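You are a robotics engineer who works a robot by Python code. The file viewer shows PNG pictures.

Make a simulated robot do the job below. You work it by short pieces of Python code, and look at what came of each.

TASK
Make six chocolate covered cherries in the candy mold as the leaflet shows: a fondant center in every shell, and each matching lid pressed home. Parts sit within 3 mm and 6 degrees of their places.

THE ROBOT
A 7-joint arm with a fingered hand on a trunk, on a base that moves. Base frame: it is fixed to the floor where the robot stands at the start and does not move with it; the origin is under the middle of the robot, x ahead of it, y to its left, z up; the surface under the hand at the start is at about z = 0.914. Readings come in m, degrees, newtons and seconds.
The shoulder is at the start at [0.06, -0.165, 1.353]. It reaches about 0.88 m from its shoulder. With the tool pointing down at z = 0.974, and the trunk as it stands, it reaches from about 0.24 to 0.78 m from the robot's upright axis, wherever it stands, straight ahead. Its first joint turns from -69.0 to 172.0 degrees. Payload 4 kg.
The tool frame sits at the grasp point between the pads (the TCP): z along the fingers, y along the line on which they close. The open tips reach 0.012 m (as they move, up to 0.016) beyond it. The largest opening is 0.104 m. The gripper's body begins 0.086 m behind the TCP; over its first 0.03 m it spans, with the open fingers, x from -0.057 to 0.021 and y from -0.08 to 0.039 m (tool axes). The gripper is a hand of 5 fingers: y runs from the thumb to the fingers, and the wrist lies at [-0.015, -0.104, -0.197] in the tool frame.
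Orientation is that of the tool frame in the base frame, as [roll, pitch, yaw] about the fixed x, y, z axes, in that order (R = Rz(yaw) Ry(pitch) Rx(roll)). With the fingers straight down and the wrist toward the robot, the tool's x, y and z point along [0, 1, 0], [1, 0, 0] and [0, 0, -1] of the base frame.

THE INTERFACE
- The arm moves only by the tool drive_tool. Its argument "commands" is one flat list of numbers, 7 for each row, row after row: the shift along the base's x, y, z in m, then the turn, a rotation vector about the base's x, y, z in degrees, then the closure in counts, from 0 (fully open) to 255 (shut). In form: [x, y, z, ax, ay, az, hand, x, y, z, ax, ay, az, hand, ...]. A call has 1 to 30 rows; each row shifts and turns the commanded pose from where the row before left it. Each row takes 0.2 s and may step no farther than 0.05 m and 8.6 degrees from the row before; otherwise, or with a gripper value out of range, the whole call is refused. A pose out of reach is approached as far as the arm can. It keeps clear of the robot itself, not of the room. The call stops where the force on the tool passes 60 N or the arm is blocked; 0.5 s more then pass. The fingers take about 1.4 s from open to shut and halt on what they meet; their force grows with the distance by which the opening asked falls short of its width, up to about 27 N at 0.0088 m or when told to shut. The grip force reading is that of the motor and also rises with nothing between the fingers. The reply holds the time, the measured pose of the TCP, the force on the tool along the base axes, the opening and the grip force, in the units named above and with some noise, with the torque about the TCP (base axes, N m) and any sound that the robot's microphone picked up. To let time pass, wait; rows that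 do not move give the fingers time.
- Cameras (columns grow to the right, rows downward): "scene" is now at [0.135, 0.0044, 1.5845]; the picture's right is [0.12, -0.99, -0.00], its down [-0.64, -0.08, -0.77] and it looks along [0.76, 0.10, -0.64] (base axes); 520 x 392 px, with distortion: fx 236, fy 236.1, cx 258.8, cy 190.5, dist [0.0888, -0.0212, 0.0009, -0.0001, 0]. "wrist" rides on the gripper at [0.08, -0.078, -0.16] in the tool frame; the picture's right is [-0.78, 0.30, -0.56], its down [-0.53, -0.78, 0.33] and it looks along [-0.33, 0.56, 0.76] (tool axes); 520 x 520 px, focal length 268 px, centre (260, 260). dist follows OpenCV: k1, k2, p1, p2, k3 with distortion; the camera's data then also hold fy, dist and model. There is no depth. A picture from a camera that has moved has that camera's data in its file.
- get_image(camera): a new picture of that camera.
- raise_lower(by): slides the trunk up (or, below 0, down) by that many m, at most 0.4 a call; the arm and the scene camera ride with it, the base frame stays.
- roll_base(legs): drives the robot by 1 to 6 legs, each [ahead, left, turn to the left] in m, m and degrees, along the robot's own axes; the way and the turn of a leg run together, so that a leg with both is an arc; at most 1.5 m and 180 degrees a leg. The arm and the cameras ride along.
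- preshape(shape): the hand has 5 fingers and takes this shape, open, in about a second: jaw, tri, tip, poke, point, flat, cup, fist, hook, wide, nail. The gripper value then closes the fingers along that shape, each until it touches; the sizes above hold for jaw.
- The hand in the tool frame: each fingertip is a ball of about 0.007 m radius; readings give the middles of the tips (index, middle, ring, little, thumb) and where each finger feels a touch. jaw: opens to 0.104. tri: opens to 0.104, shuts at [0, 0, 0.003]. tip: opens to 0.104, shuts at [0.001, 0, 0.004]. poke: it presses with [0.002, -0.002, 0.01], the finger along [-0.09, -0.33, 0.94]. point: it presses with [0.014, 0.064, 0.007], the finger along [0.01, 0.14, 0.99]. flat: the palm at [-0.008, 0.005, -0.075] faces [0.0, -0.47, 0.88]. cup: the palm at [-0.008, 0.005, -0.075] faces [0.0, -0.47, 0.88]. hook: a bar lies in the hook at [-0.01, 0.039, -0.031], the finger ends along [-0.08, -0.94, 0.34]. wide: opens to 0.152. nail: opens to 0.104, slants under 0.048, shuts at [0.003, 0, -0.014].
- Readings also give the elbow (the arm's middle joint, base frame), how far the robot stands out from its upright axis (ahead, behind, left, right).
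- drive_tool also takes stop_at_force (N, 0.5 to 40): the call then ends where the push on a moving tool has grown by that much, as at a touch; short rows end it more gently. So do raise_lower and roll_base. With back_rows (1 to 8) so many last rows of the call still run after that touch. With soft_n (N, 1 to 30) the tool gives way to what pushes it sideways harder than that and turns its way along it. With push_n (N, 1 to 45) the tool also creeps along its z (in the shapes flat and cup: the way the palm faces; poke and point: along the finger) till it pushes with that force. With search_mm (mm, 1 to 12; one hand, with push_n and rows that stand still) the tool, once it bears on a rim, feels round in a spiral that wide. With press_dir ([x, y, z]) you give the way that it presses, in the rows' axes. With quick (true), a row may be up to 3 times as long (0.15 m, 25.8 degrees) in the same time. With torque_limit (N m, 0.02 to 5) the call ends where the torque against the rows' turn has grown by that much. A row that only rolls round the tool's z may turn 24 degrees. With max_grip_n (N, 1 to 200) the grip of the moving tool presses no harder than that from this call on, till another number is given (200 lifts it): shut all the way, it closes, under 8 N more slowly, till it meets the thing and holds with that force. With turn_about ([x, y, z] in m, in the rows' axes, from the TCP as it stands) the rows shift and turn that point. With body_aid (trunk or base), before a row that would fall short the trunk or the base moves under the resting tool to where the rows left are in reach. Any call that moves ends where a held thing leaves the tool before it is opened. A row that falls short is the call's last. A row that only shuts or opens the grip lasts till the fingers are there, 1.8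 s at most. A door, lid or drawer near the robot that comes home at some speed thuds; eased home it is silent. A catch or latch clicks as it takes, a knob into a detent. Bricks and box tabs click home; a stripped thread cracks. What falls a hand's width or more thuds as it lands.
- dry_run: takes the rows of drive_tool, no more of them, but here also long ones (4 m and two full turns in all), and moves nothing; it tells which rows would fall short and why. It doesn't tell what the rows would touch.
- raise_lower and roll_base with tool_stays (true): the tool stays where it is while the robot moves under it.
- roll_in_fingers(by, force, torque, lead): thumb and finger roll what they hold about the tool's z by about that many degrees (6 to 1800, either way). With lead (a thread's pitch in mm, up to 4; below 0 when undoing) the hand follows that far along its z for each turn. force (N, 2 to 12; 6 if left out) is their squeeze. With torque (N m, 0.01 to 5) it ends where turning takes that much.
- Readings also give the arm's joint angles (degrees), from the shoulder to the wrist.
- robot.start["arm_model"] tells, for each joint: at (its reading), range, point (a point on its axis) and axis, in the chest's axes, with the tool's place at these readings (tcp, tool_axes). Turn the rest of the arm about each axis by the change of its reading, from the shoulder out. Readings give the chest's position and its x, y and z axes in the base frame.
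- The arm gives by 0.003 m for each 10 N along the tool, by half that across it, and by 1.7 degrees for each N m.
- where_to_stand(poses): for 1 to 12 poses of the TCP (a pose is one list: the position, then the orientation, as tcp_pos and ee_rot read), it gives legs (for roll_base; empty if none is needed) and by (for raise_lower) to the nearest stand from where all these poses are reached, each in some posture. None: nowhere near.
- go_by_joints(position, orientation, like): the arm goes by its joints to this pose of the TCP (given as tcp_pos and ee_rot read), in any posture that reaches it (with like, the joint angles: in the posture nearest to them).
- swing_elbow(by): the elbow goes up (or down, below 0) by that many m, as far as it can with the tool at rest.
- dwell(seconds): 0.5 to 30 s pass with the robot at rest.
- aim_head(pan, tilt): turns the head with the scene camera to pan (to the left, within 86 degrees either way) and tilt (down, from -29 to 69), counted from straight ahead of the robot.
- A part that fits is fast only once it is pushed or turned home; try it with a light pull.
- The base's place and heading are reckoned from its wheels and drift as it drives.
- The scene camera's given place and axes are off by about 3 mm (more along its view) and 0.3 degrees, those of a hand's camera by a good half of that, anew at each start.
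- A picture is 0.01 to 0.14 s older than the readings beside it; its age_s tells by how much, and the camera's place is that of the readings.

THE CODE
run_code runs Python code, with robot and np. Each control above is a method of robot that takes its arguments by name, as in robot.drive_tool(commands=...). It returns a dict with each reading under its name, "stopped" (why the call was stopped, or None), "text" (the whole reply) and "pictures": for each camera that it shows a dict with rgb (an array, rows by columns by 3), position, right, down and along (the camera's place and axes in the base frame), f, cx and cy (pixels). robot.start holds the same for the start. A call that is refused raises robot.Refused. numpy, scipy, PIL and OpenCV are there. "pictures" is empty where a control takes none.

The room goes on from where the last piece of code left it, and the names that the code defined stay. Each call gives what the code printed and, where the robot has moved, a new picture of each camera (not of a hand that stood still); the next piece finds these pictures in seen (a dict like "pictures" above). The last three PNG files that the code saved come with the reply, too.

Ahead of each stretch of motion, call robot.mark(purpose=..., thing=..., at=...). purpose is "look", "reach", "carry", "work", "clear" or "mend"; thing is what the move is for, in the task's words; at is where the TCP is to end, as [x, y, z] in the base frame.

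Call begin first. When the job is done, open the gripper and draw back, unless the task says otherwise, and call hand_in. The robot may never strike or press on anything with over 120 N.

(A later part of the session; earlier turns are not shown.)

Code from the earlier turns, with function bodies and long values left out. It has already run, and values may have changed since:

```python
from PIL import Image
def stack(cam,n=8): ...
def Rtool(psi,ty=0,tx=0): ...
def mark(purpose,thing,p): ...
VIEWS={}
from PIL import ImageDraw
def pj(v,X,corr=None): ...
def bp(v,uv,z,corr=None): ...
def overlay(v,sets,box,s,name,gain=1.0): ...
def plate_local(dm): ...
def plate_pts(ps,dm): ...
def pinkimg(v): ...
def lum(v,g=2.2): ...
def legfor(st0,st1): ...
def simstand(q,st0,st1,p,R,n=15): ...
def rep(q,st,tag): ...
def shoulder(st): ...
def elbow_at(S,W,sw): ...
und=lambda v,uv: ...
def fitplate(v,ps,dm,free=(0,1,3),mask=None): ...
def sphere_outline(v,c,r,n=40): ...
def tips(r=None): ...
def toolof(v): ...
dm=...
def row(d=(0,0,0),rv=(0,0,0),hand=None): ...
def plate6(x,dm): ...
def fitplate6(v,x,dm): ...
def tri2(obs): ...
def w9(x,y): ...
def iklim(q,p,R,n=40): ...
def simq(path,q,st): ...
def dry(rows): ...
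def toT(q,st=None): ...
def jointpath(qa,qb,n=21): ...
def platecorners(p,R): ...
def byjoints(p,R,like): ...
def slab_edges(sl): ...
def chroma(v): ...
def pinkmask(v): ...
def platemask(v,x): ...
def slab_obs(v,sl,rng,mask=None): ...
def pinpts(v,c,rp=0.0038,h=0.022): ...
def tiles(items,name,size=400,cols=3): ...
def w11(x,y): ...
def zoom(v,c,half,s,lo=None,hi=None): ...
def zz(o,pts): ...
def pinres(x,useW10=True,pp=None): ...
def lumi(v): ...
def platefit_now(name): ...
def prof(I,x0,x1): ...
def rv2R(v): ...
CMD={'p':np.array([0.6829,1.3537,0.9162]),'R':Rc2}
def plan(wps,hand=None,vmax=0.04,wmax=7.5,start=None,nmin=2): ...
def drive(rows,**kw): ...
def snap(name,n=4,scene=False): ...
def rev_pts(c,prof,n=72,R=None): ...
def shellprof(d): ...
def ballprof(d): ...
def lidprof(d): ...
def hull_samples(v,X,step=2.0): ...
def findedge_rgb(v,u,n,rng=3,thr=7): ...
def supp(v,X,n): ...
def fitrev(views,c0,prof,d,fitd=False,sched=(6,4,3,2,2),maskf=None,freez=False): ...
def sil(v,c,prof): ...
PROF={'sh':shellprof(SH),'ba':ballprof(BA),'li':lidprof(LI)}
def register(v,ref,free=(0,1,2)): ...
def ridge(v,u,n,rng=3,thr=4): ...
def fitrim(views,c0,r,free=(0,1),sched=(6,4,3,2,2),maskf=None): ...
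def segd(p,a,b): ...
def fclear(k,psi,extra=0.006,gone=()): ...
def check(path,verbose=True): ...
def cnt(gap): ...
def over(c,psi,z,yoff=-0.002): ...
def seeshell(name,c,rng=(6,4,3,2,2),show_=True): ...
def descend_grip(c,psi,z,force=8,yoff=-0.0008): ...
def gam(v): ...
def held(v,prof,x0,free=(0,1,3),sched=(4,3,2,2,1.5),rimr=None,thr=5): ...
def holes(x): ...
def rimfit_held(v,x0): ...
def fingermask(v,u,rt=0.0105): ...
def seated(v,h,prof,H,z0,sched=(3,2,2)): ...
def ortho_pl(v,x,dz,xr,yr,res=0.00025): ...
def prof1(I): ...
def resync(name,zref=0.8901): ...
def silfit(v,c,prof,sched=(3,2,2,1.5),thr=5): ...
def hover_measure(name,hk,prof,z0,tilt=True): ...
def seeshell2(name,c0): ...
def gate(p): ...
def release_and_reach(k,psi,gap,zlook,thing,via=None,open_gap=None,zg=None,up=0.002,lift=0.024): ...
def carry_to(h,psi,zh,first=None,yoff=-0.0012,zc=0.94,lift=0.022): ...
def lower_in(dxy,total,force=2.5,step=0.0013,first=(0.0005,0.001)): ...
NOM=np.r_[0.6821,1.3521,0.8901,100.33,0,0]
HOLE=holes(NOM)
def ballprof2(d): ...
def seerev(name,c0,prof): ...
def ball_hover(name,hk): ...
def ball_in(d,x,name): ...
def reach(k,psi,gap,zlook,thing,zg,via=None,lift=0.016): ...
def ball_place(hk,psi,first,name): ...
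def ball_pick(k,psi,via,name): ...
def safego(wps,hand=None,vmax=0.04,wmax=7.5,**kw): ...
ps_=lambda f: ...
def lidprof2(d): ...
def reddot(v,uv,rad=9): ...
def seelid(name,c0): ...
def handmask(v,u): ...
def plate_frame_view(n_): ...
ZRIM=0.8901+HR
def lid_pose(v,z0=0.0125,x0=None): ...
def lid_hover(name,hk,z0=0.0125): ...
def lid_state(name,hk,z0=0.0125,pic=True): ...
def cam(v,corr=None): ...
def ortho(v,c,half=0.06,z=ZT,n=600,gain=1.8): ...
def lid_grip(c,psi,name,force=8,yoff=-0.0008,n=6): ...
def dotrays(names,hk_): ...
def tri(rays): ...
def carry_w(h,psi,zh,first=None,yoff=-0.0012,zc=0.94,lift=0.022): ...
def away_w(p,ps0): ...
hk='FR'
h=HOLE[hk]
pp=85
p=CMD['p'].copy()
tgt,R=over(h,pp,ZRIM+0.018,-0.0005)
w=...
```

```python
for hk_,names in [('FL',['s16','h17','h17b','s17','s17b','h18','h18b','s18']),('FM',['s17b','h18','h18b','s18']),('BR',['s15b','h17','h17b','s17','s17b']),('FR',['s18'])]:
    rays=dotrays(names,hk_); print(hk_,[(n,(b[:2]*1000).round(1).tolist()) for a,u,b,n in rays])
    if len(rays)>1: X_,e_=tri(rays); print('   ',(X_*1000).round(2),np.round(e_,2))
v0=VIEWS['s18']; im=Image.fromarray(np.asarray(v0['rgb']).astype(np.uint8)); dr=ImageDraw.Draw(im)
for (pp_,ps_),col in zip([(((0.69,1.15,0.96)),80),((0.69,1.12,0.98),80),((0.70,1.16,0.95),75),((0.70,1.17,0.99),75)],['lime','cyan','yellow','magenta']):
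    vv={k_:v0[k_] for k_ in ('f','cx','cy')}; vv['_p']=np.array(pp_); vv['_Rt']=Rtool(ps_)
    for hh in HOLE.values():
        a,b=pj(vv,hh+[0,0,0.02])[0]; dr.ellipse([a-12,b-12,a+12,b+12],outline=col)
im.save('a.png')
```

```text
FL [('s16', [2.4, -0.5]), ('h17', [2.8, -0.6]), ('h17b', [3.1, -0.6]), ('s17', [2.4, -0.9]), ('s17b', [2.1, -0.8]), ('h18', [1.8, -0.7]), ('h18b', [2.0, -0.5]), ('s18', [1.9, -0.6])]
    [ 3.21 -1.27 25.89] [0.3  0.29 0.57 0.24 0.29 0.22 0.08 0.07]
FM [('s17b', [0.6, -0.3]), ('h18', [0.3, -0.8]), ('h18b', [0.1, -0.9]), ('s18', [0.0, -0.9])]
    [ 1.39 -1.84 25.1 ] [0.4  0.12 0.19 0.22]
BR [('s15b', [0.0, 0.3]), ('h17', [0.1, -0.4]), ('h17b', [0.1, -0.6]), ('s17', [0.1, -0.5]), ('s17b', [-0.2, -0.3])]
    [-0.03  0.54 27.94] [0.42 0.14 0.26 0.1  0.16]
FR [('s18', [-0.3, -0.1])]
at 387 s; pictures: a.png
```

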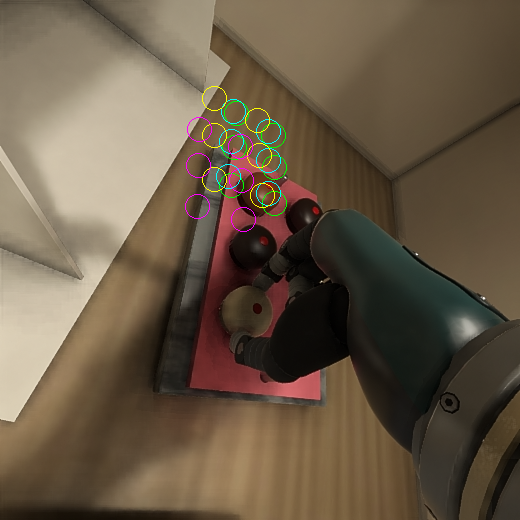

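```python
def back_w(p): return [(p+[0,0,0.020],None),((0.688,1.20,0.945),Rtool(84)),((0.685,1.115,0.945),Rtool(82))]
rows,path=plan(back_w(CMD['p']+[0,-0.0006,0.0015]),vmax=0.04); hc,cc,ac,qs=check(path); assert max(q[1] for q in qs)<78.5 and cc>0.016 and dry(rows).startswith('every')
mark('clear','white chocolate lid',(0.685,1.115,0.945)); og=cnt(0.043)
r=drive([row((0,0,0.0012),hand=og),row((0,-0.0003,0),hand=og),row((0,-0.0003,0.0003),hand=og)]); print(r['fingertips'][0],r['fingertips'][4])
r=safego(back_w(CMD['p'].copy()),hand=[og,60,0],vmax=0.04)
v=snap('end',8); x,e,n=fitplate6(v,NOM,dm); v['_x']=x; print(x,e,n)
tiles([(v,[],pj(v,x[:3]+[0,0,0.01])[0],110,1.8)],'a.png',1100,1)
```

```text
check: n 8 hand 0.123 cam 0.025 arm-axis 0.118 elbow zmin 1.04 q end [  5.  74.  -2.  95.  96. -64. -36.] q2max 74
t 388.1 tcp [0.6637 1.2916 0.9138] psi 85.1 zax [-0.003  0.    -1.   ] F [0.4, -0.2, 0.4] T [0.02, 0.01, 0.0] gap 0.0418 gf 0.0 stopped None
   q [38.0, 48.0, -26.7, 88.1, 71.2, -71.7, -24.6] elbow [0.5   0.924 1.038] stand [ 0.063  1.065 44.2    1.212]
    joints allow a turn about the tool's z of: [110.0, -140.0]
   cmd [0.663  1.2909 0.9129] psi 85.00 read-cmd mm [0.7 0.7 0.9]
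[0.0006, 0.0286, 0.0038] [-0.0001, -0.0295, 0.0035]
check: n 8 hand 0.123 cam 0.025 arm-axis 0.118 elbow zmin 1.04 q end [  5.  74.  -2.  95.  96. -64. -36.] q2max 74
t 390.2 tcp [0.6865 1.114  0.9452] psi 82.1 zax [-0.001  0.002 -1.   ] F [-0.7, -0.2, 0.1] T [-0.02, -0.01, -0.01] gap 0.0989 gf 0.1 stopped None
   q [6.3, 73.6, -1.9, 95.9, 94.4, -64.8, -35.3] elbow [0.465 0.779 1.118] stand [ 0.063  1.065 44.2    1.211]
    joints allow a turn about the tool's z of: [190.0, -140.0]
   cmd [0.685 1.115 0.945] psi 82.00 read-cmd mm [ 1.5 -1.   0.2]
   now [  6.  74.  -2.  96.  94. -65. -35.] elb [0.47 0.78 1.12] sw 75 clear 0.235
[  0.6802   1.3511   0.8891 100.3685   0.0039   0.012 ] 0.09744774407723578 155
at 390 s; pictures: scene, wrist, a.png
```

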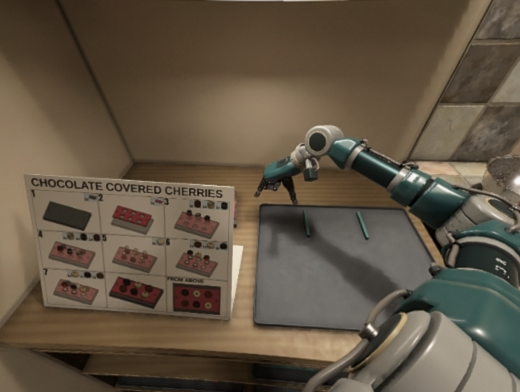

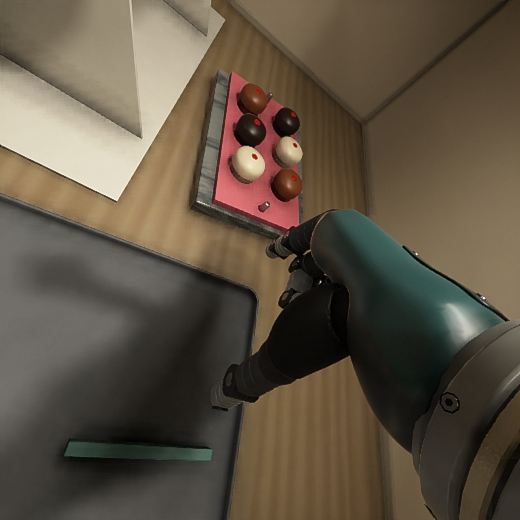

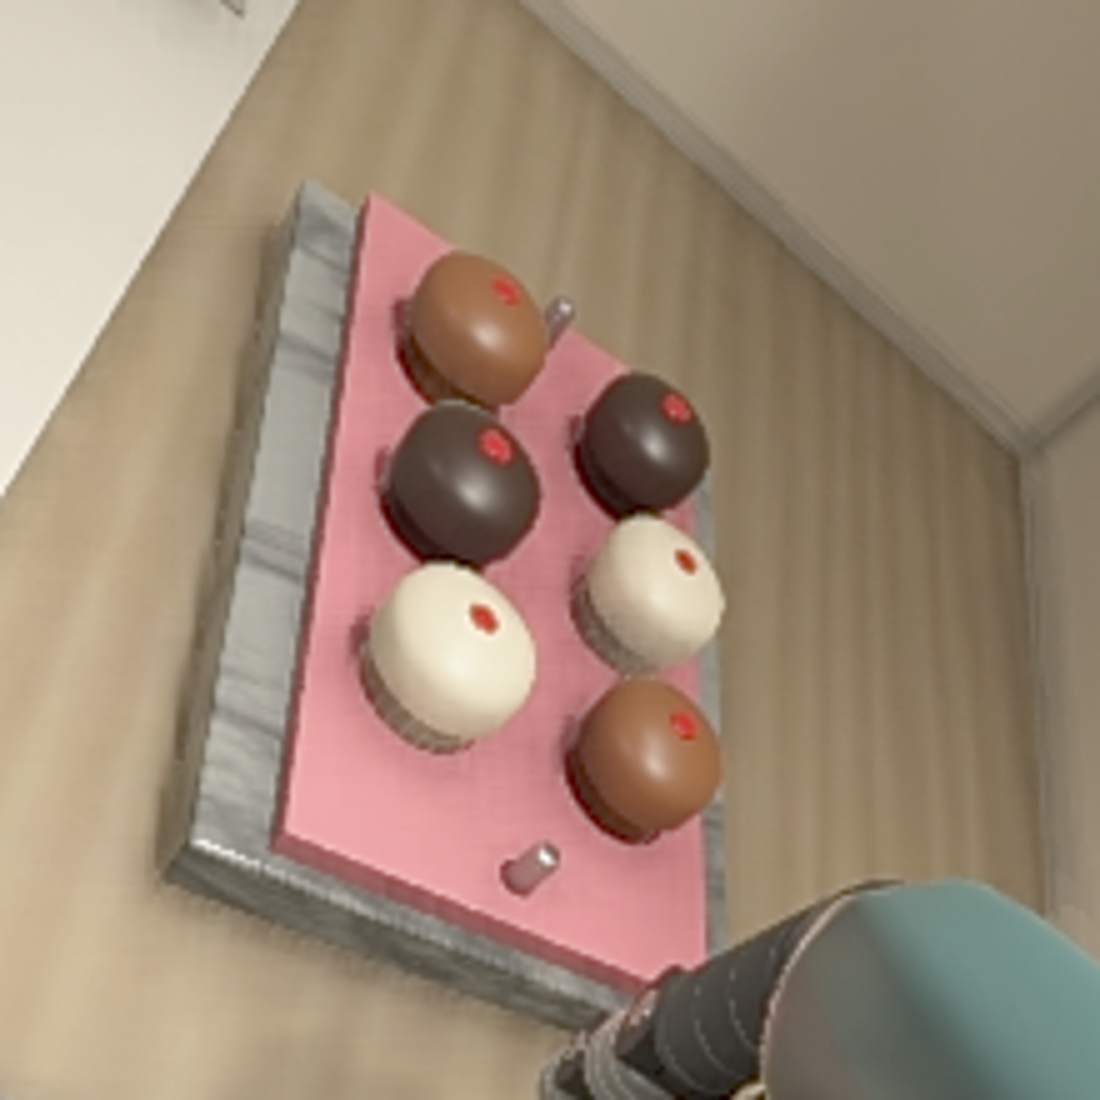

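```python
for hk_,names in [('BL',['h13f','s14b','s15b','end']),('BM',['s14b','h15','s15b','end']),('BR',['s15b','s17b','end']),('FL',['s16','h17','s17b','h18','s18','end']),('FM',['s17b','h18','s18','end']),('FR',['s18','end'])]:
    rays=dotrays(names,hk_); X_,e_=tri(rays); print(hk_,'dot from hole centre mm',(X_*1000).round(1),np.round(e_,1))
v=VIEWS['end']; x=v['_x']; H=holes(x); sets=[]
for hk_ in H:
    c_=H[hk_]+[0,0,0.0092]; sets+=[(hull_samples(v,rev_pts(c_,PROF['li']))[0][::2],'lime'),(pj(v,c_+[0,0,0.0183]),'cyan')]
tiles([(v,sets,pj(v,x[:3]+[0,0,0.015])[0],68,1.8)],'a.png',1088,1)
s_=stack('scene',8); Image.fromarray(np.clip(s_['rgbf'] if s_['rgbf'].max()>2 else s_['rgbf']*255,0,255).astype(np.uint8)).crop((20,170,245,325)).resize((1350,930),Image.BICUBIC).save('b.png')
```

```text
BL dot from hole centre mm [ 1.4  0.8 27.3] [0.4 0.5 0.1 0.2]
BM dot from hole centre mm [-1.3  1.7 31.1] [0.8 0.5 0.7 0.9]
BR dot from hole centre mm [-0.2  1.  28. ] [0.1 0.3 0.2]
FL dot from hole centre mm [ 2.8 -1.1 26.2] [0.2 0.4 0.2 0.2 0.1 0.1]
FM dot from hole centre mm [ 0.8 -1.1 26.3] [0.4 0.1 0.3 0.1]
FR dot from hole centre mm [-2.5  2.8 34.5] [1.5 1.5]
at 390 s; pictures: a.png, b.png
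```

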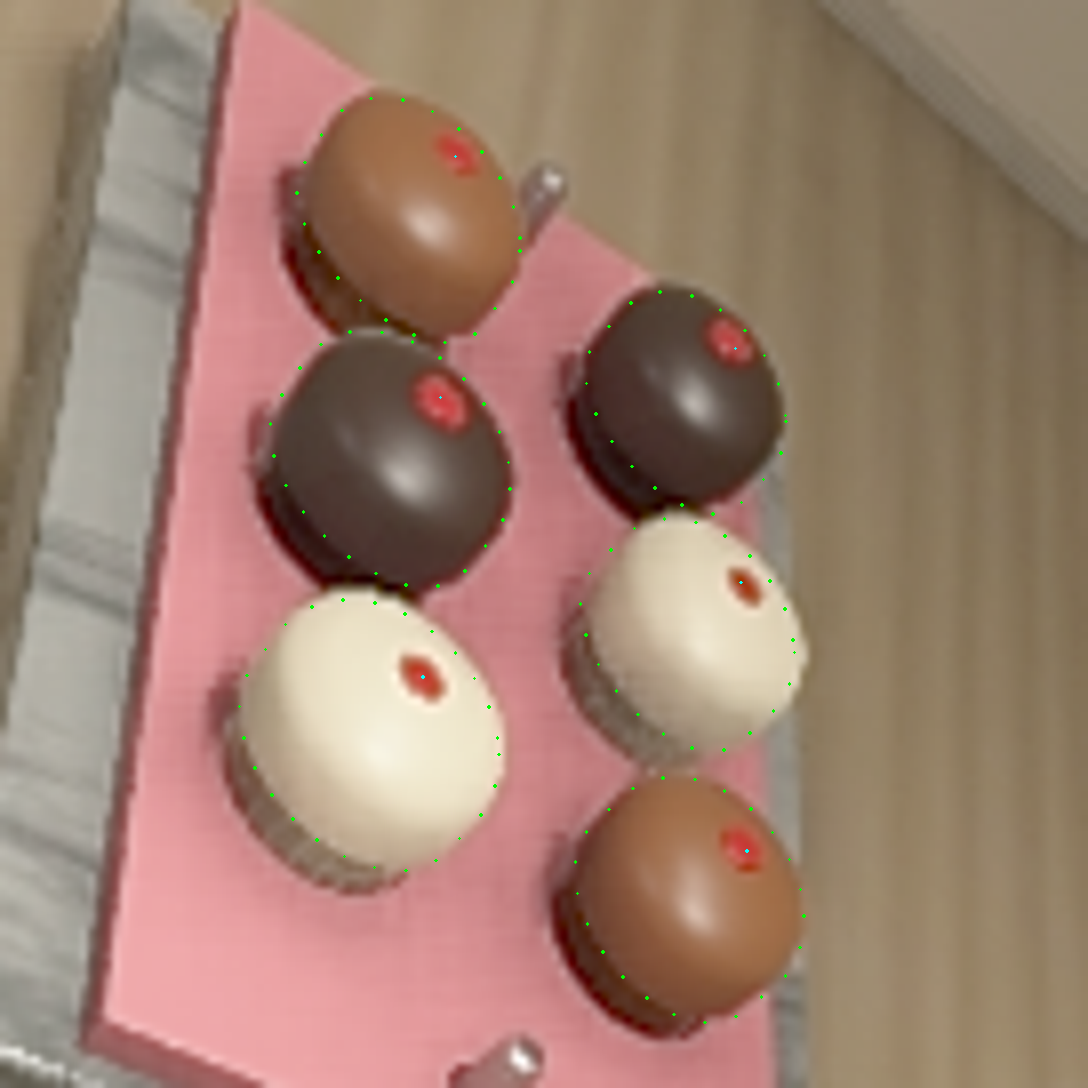

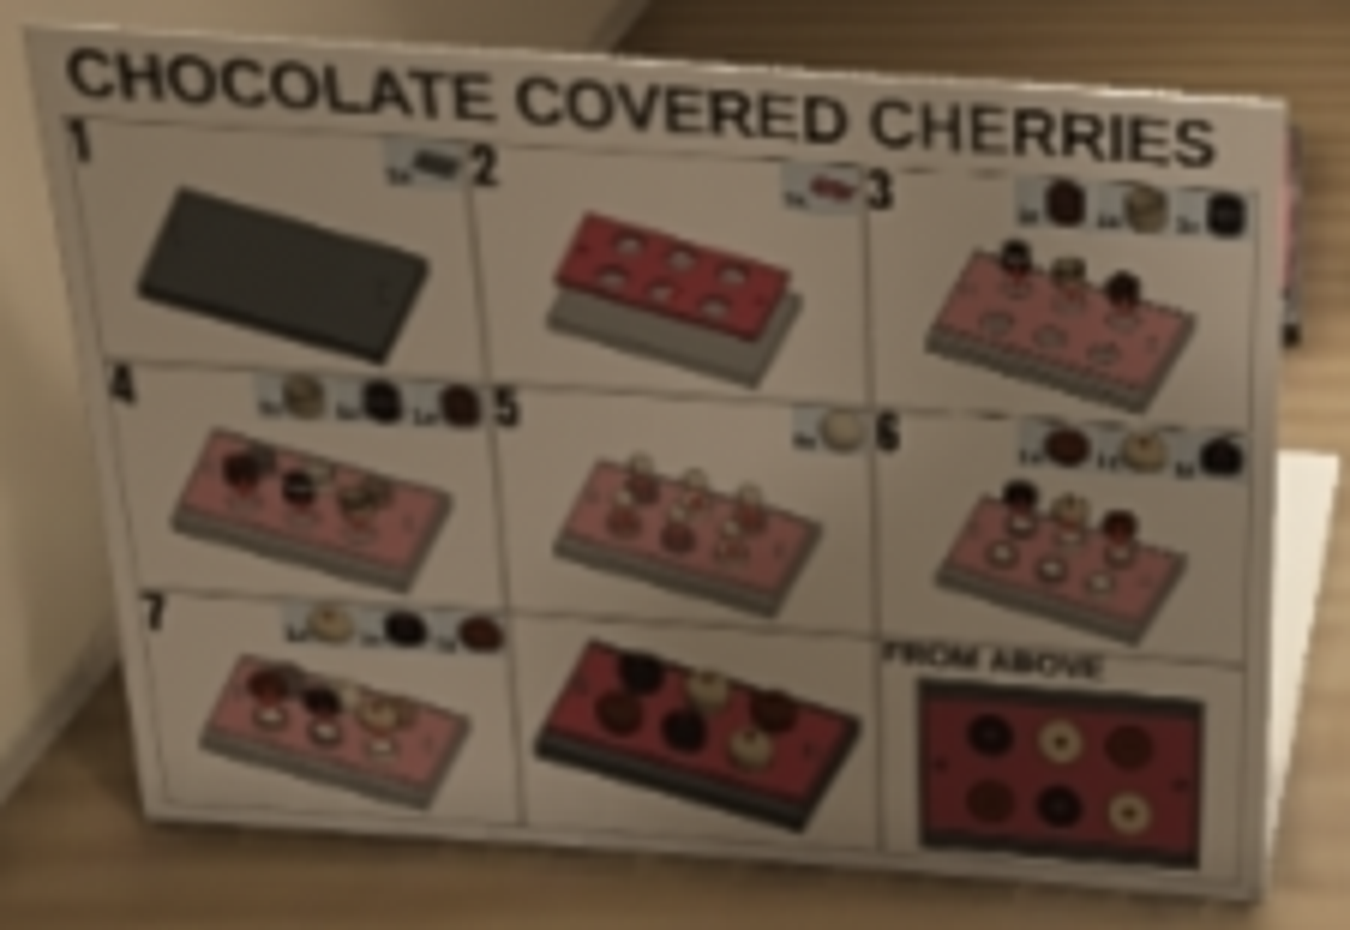

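```python
def dot2(v,uv,rad):
    f=v['rgbf'].astype(float); x0,y0=int(uv[0]-rad),int(uv[1]-rad); s=f[y0:y0+2*rad+1,x0:x0+2*rad+1]
    yy,xx=np.mgrid[:s.shape[0],:s.shape[1]]; m=np.hypot(x0+xx+0.5-uv[0],y0+yy+0.5-uv[1])<rad
    w=s[...,0]/(s.sum(2)+1e-6); w=np.clip(w-0.5*(w[m].max()+np.percentile(w[m],25)),0,None)*m
    return np.array([x0+(w*xx).sum()/w.sum()+0.5,y0+(w*yy).sum()/w.sum()+0.5])
for hk_,names in [('BL',['h13f','s14b','s15b','end']),('BM',['s14b','h15','s15b','end']),('BR',['s15b','s17b','end']),('FL',['s16','h17','s17b','h18','s18','end']),('FM',['s17b','h18','s18','end']),('FR',['s18','end'])]:
    rays=[]
    for nm in names:
        v=VIEWS[nm]; x=v['_x']; Rp=plate6(x,dm)[2]; h_=holes(x)[hk_]; uv=pj(v,h_+Rp@[0,0,0.0275])[0]
        for _ in range(2): uv=dot2(v,uv,5 if nm=='end' else 8)
        a=Rp.T@(cam(v)[0]-h_); b=Rp.T@(bp(v,uv,h_[2]+0.0275)-h_); rays.append((a,(b-a)/np.linalg.norm(b-a),b,nm))
    X_,e_=tri(rays); print(hk_,(X_*1000).round(1),np.round(e_,1),'| at z 27.5:',[(b[:2]*1000).round(1).tolist() for a,u,b,n in rays])
```

```text
BL [ 2.1  0.2 26.7] [0.5 0.8 0.4 0.5] | at z 27.5: [[1.9, 1.2], [1.3, -0.0], [1.7, 0.5], [-0.0, 1.6]]
BM [ 0.4 -1.4 27.4] [0.4 0.4 0.3 0.3] | at z 27.5: [[0.0, -1.2], [0.8, -1.6], [0.7, -1.5], [-0.2, -0.9]]
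BR [ 0.1  0.5 27.2] [0.7 0.6 0.1] | at z 27.5: [[-0.5, 1.4], [0.4, 0.1], [-0.1, 0.5]]
FL [ 2.1 -0.4 26.9] [0.6 0.4 0.5 0.1 0.3 0.2] | at z 27.5: [[1.5, 0.6], [2.1, 0.0], [1.7, -0.7], [1.5, 0.0], [1.3, -0.3], [0.9, -0.2]]
FM [ 0.4 -1.  27.4] [0.8 0.2 0.2 0.4] | at z 27.5: [[0.3, -0.0], [0.3, -1.2], [0.2, -1.1], [0.6, -1.4]]
FR [-0.5  0.3 27.8] [0.2 0.2] | at z 27.5: [[-0.5, 0.4], [-0.1, -0.1]]
at 390 s; pictures: none, as the robot has not moved
```

Request:
hand_in()

```text
Handed in.
```

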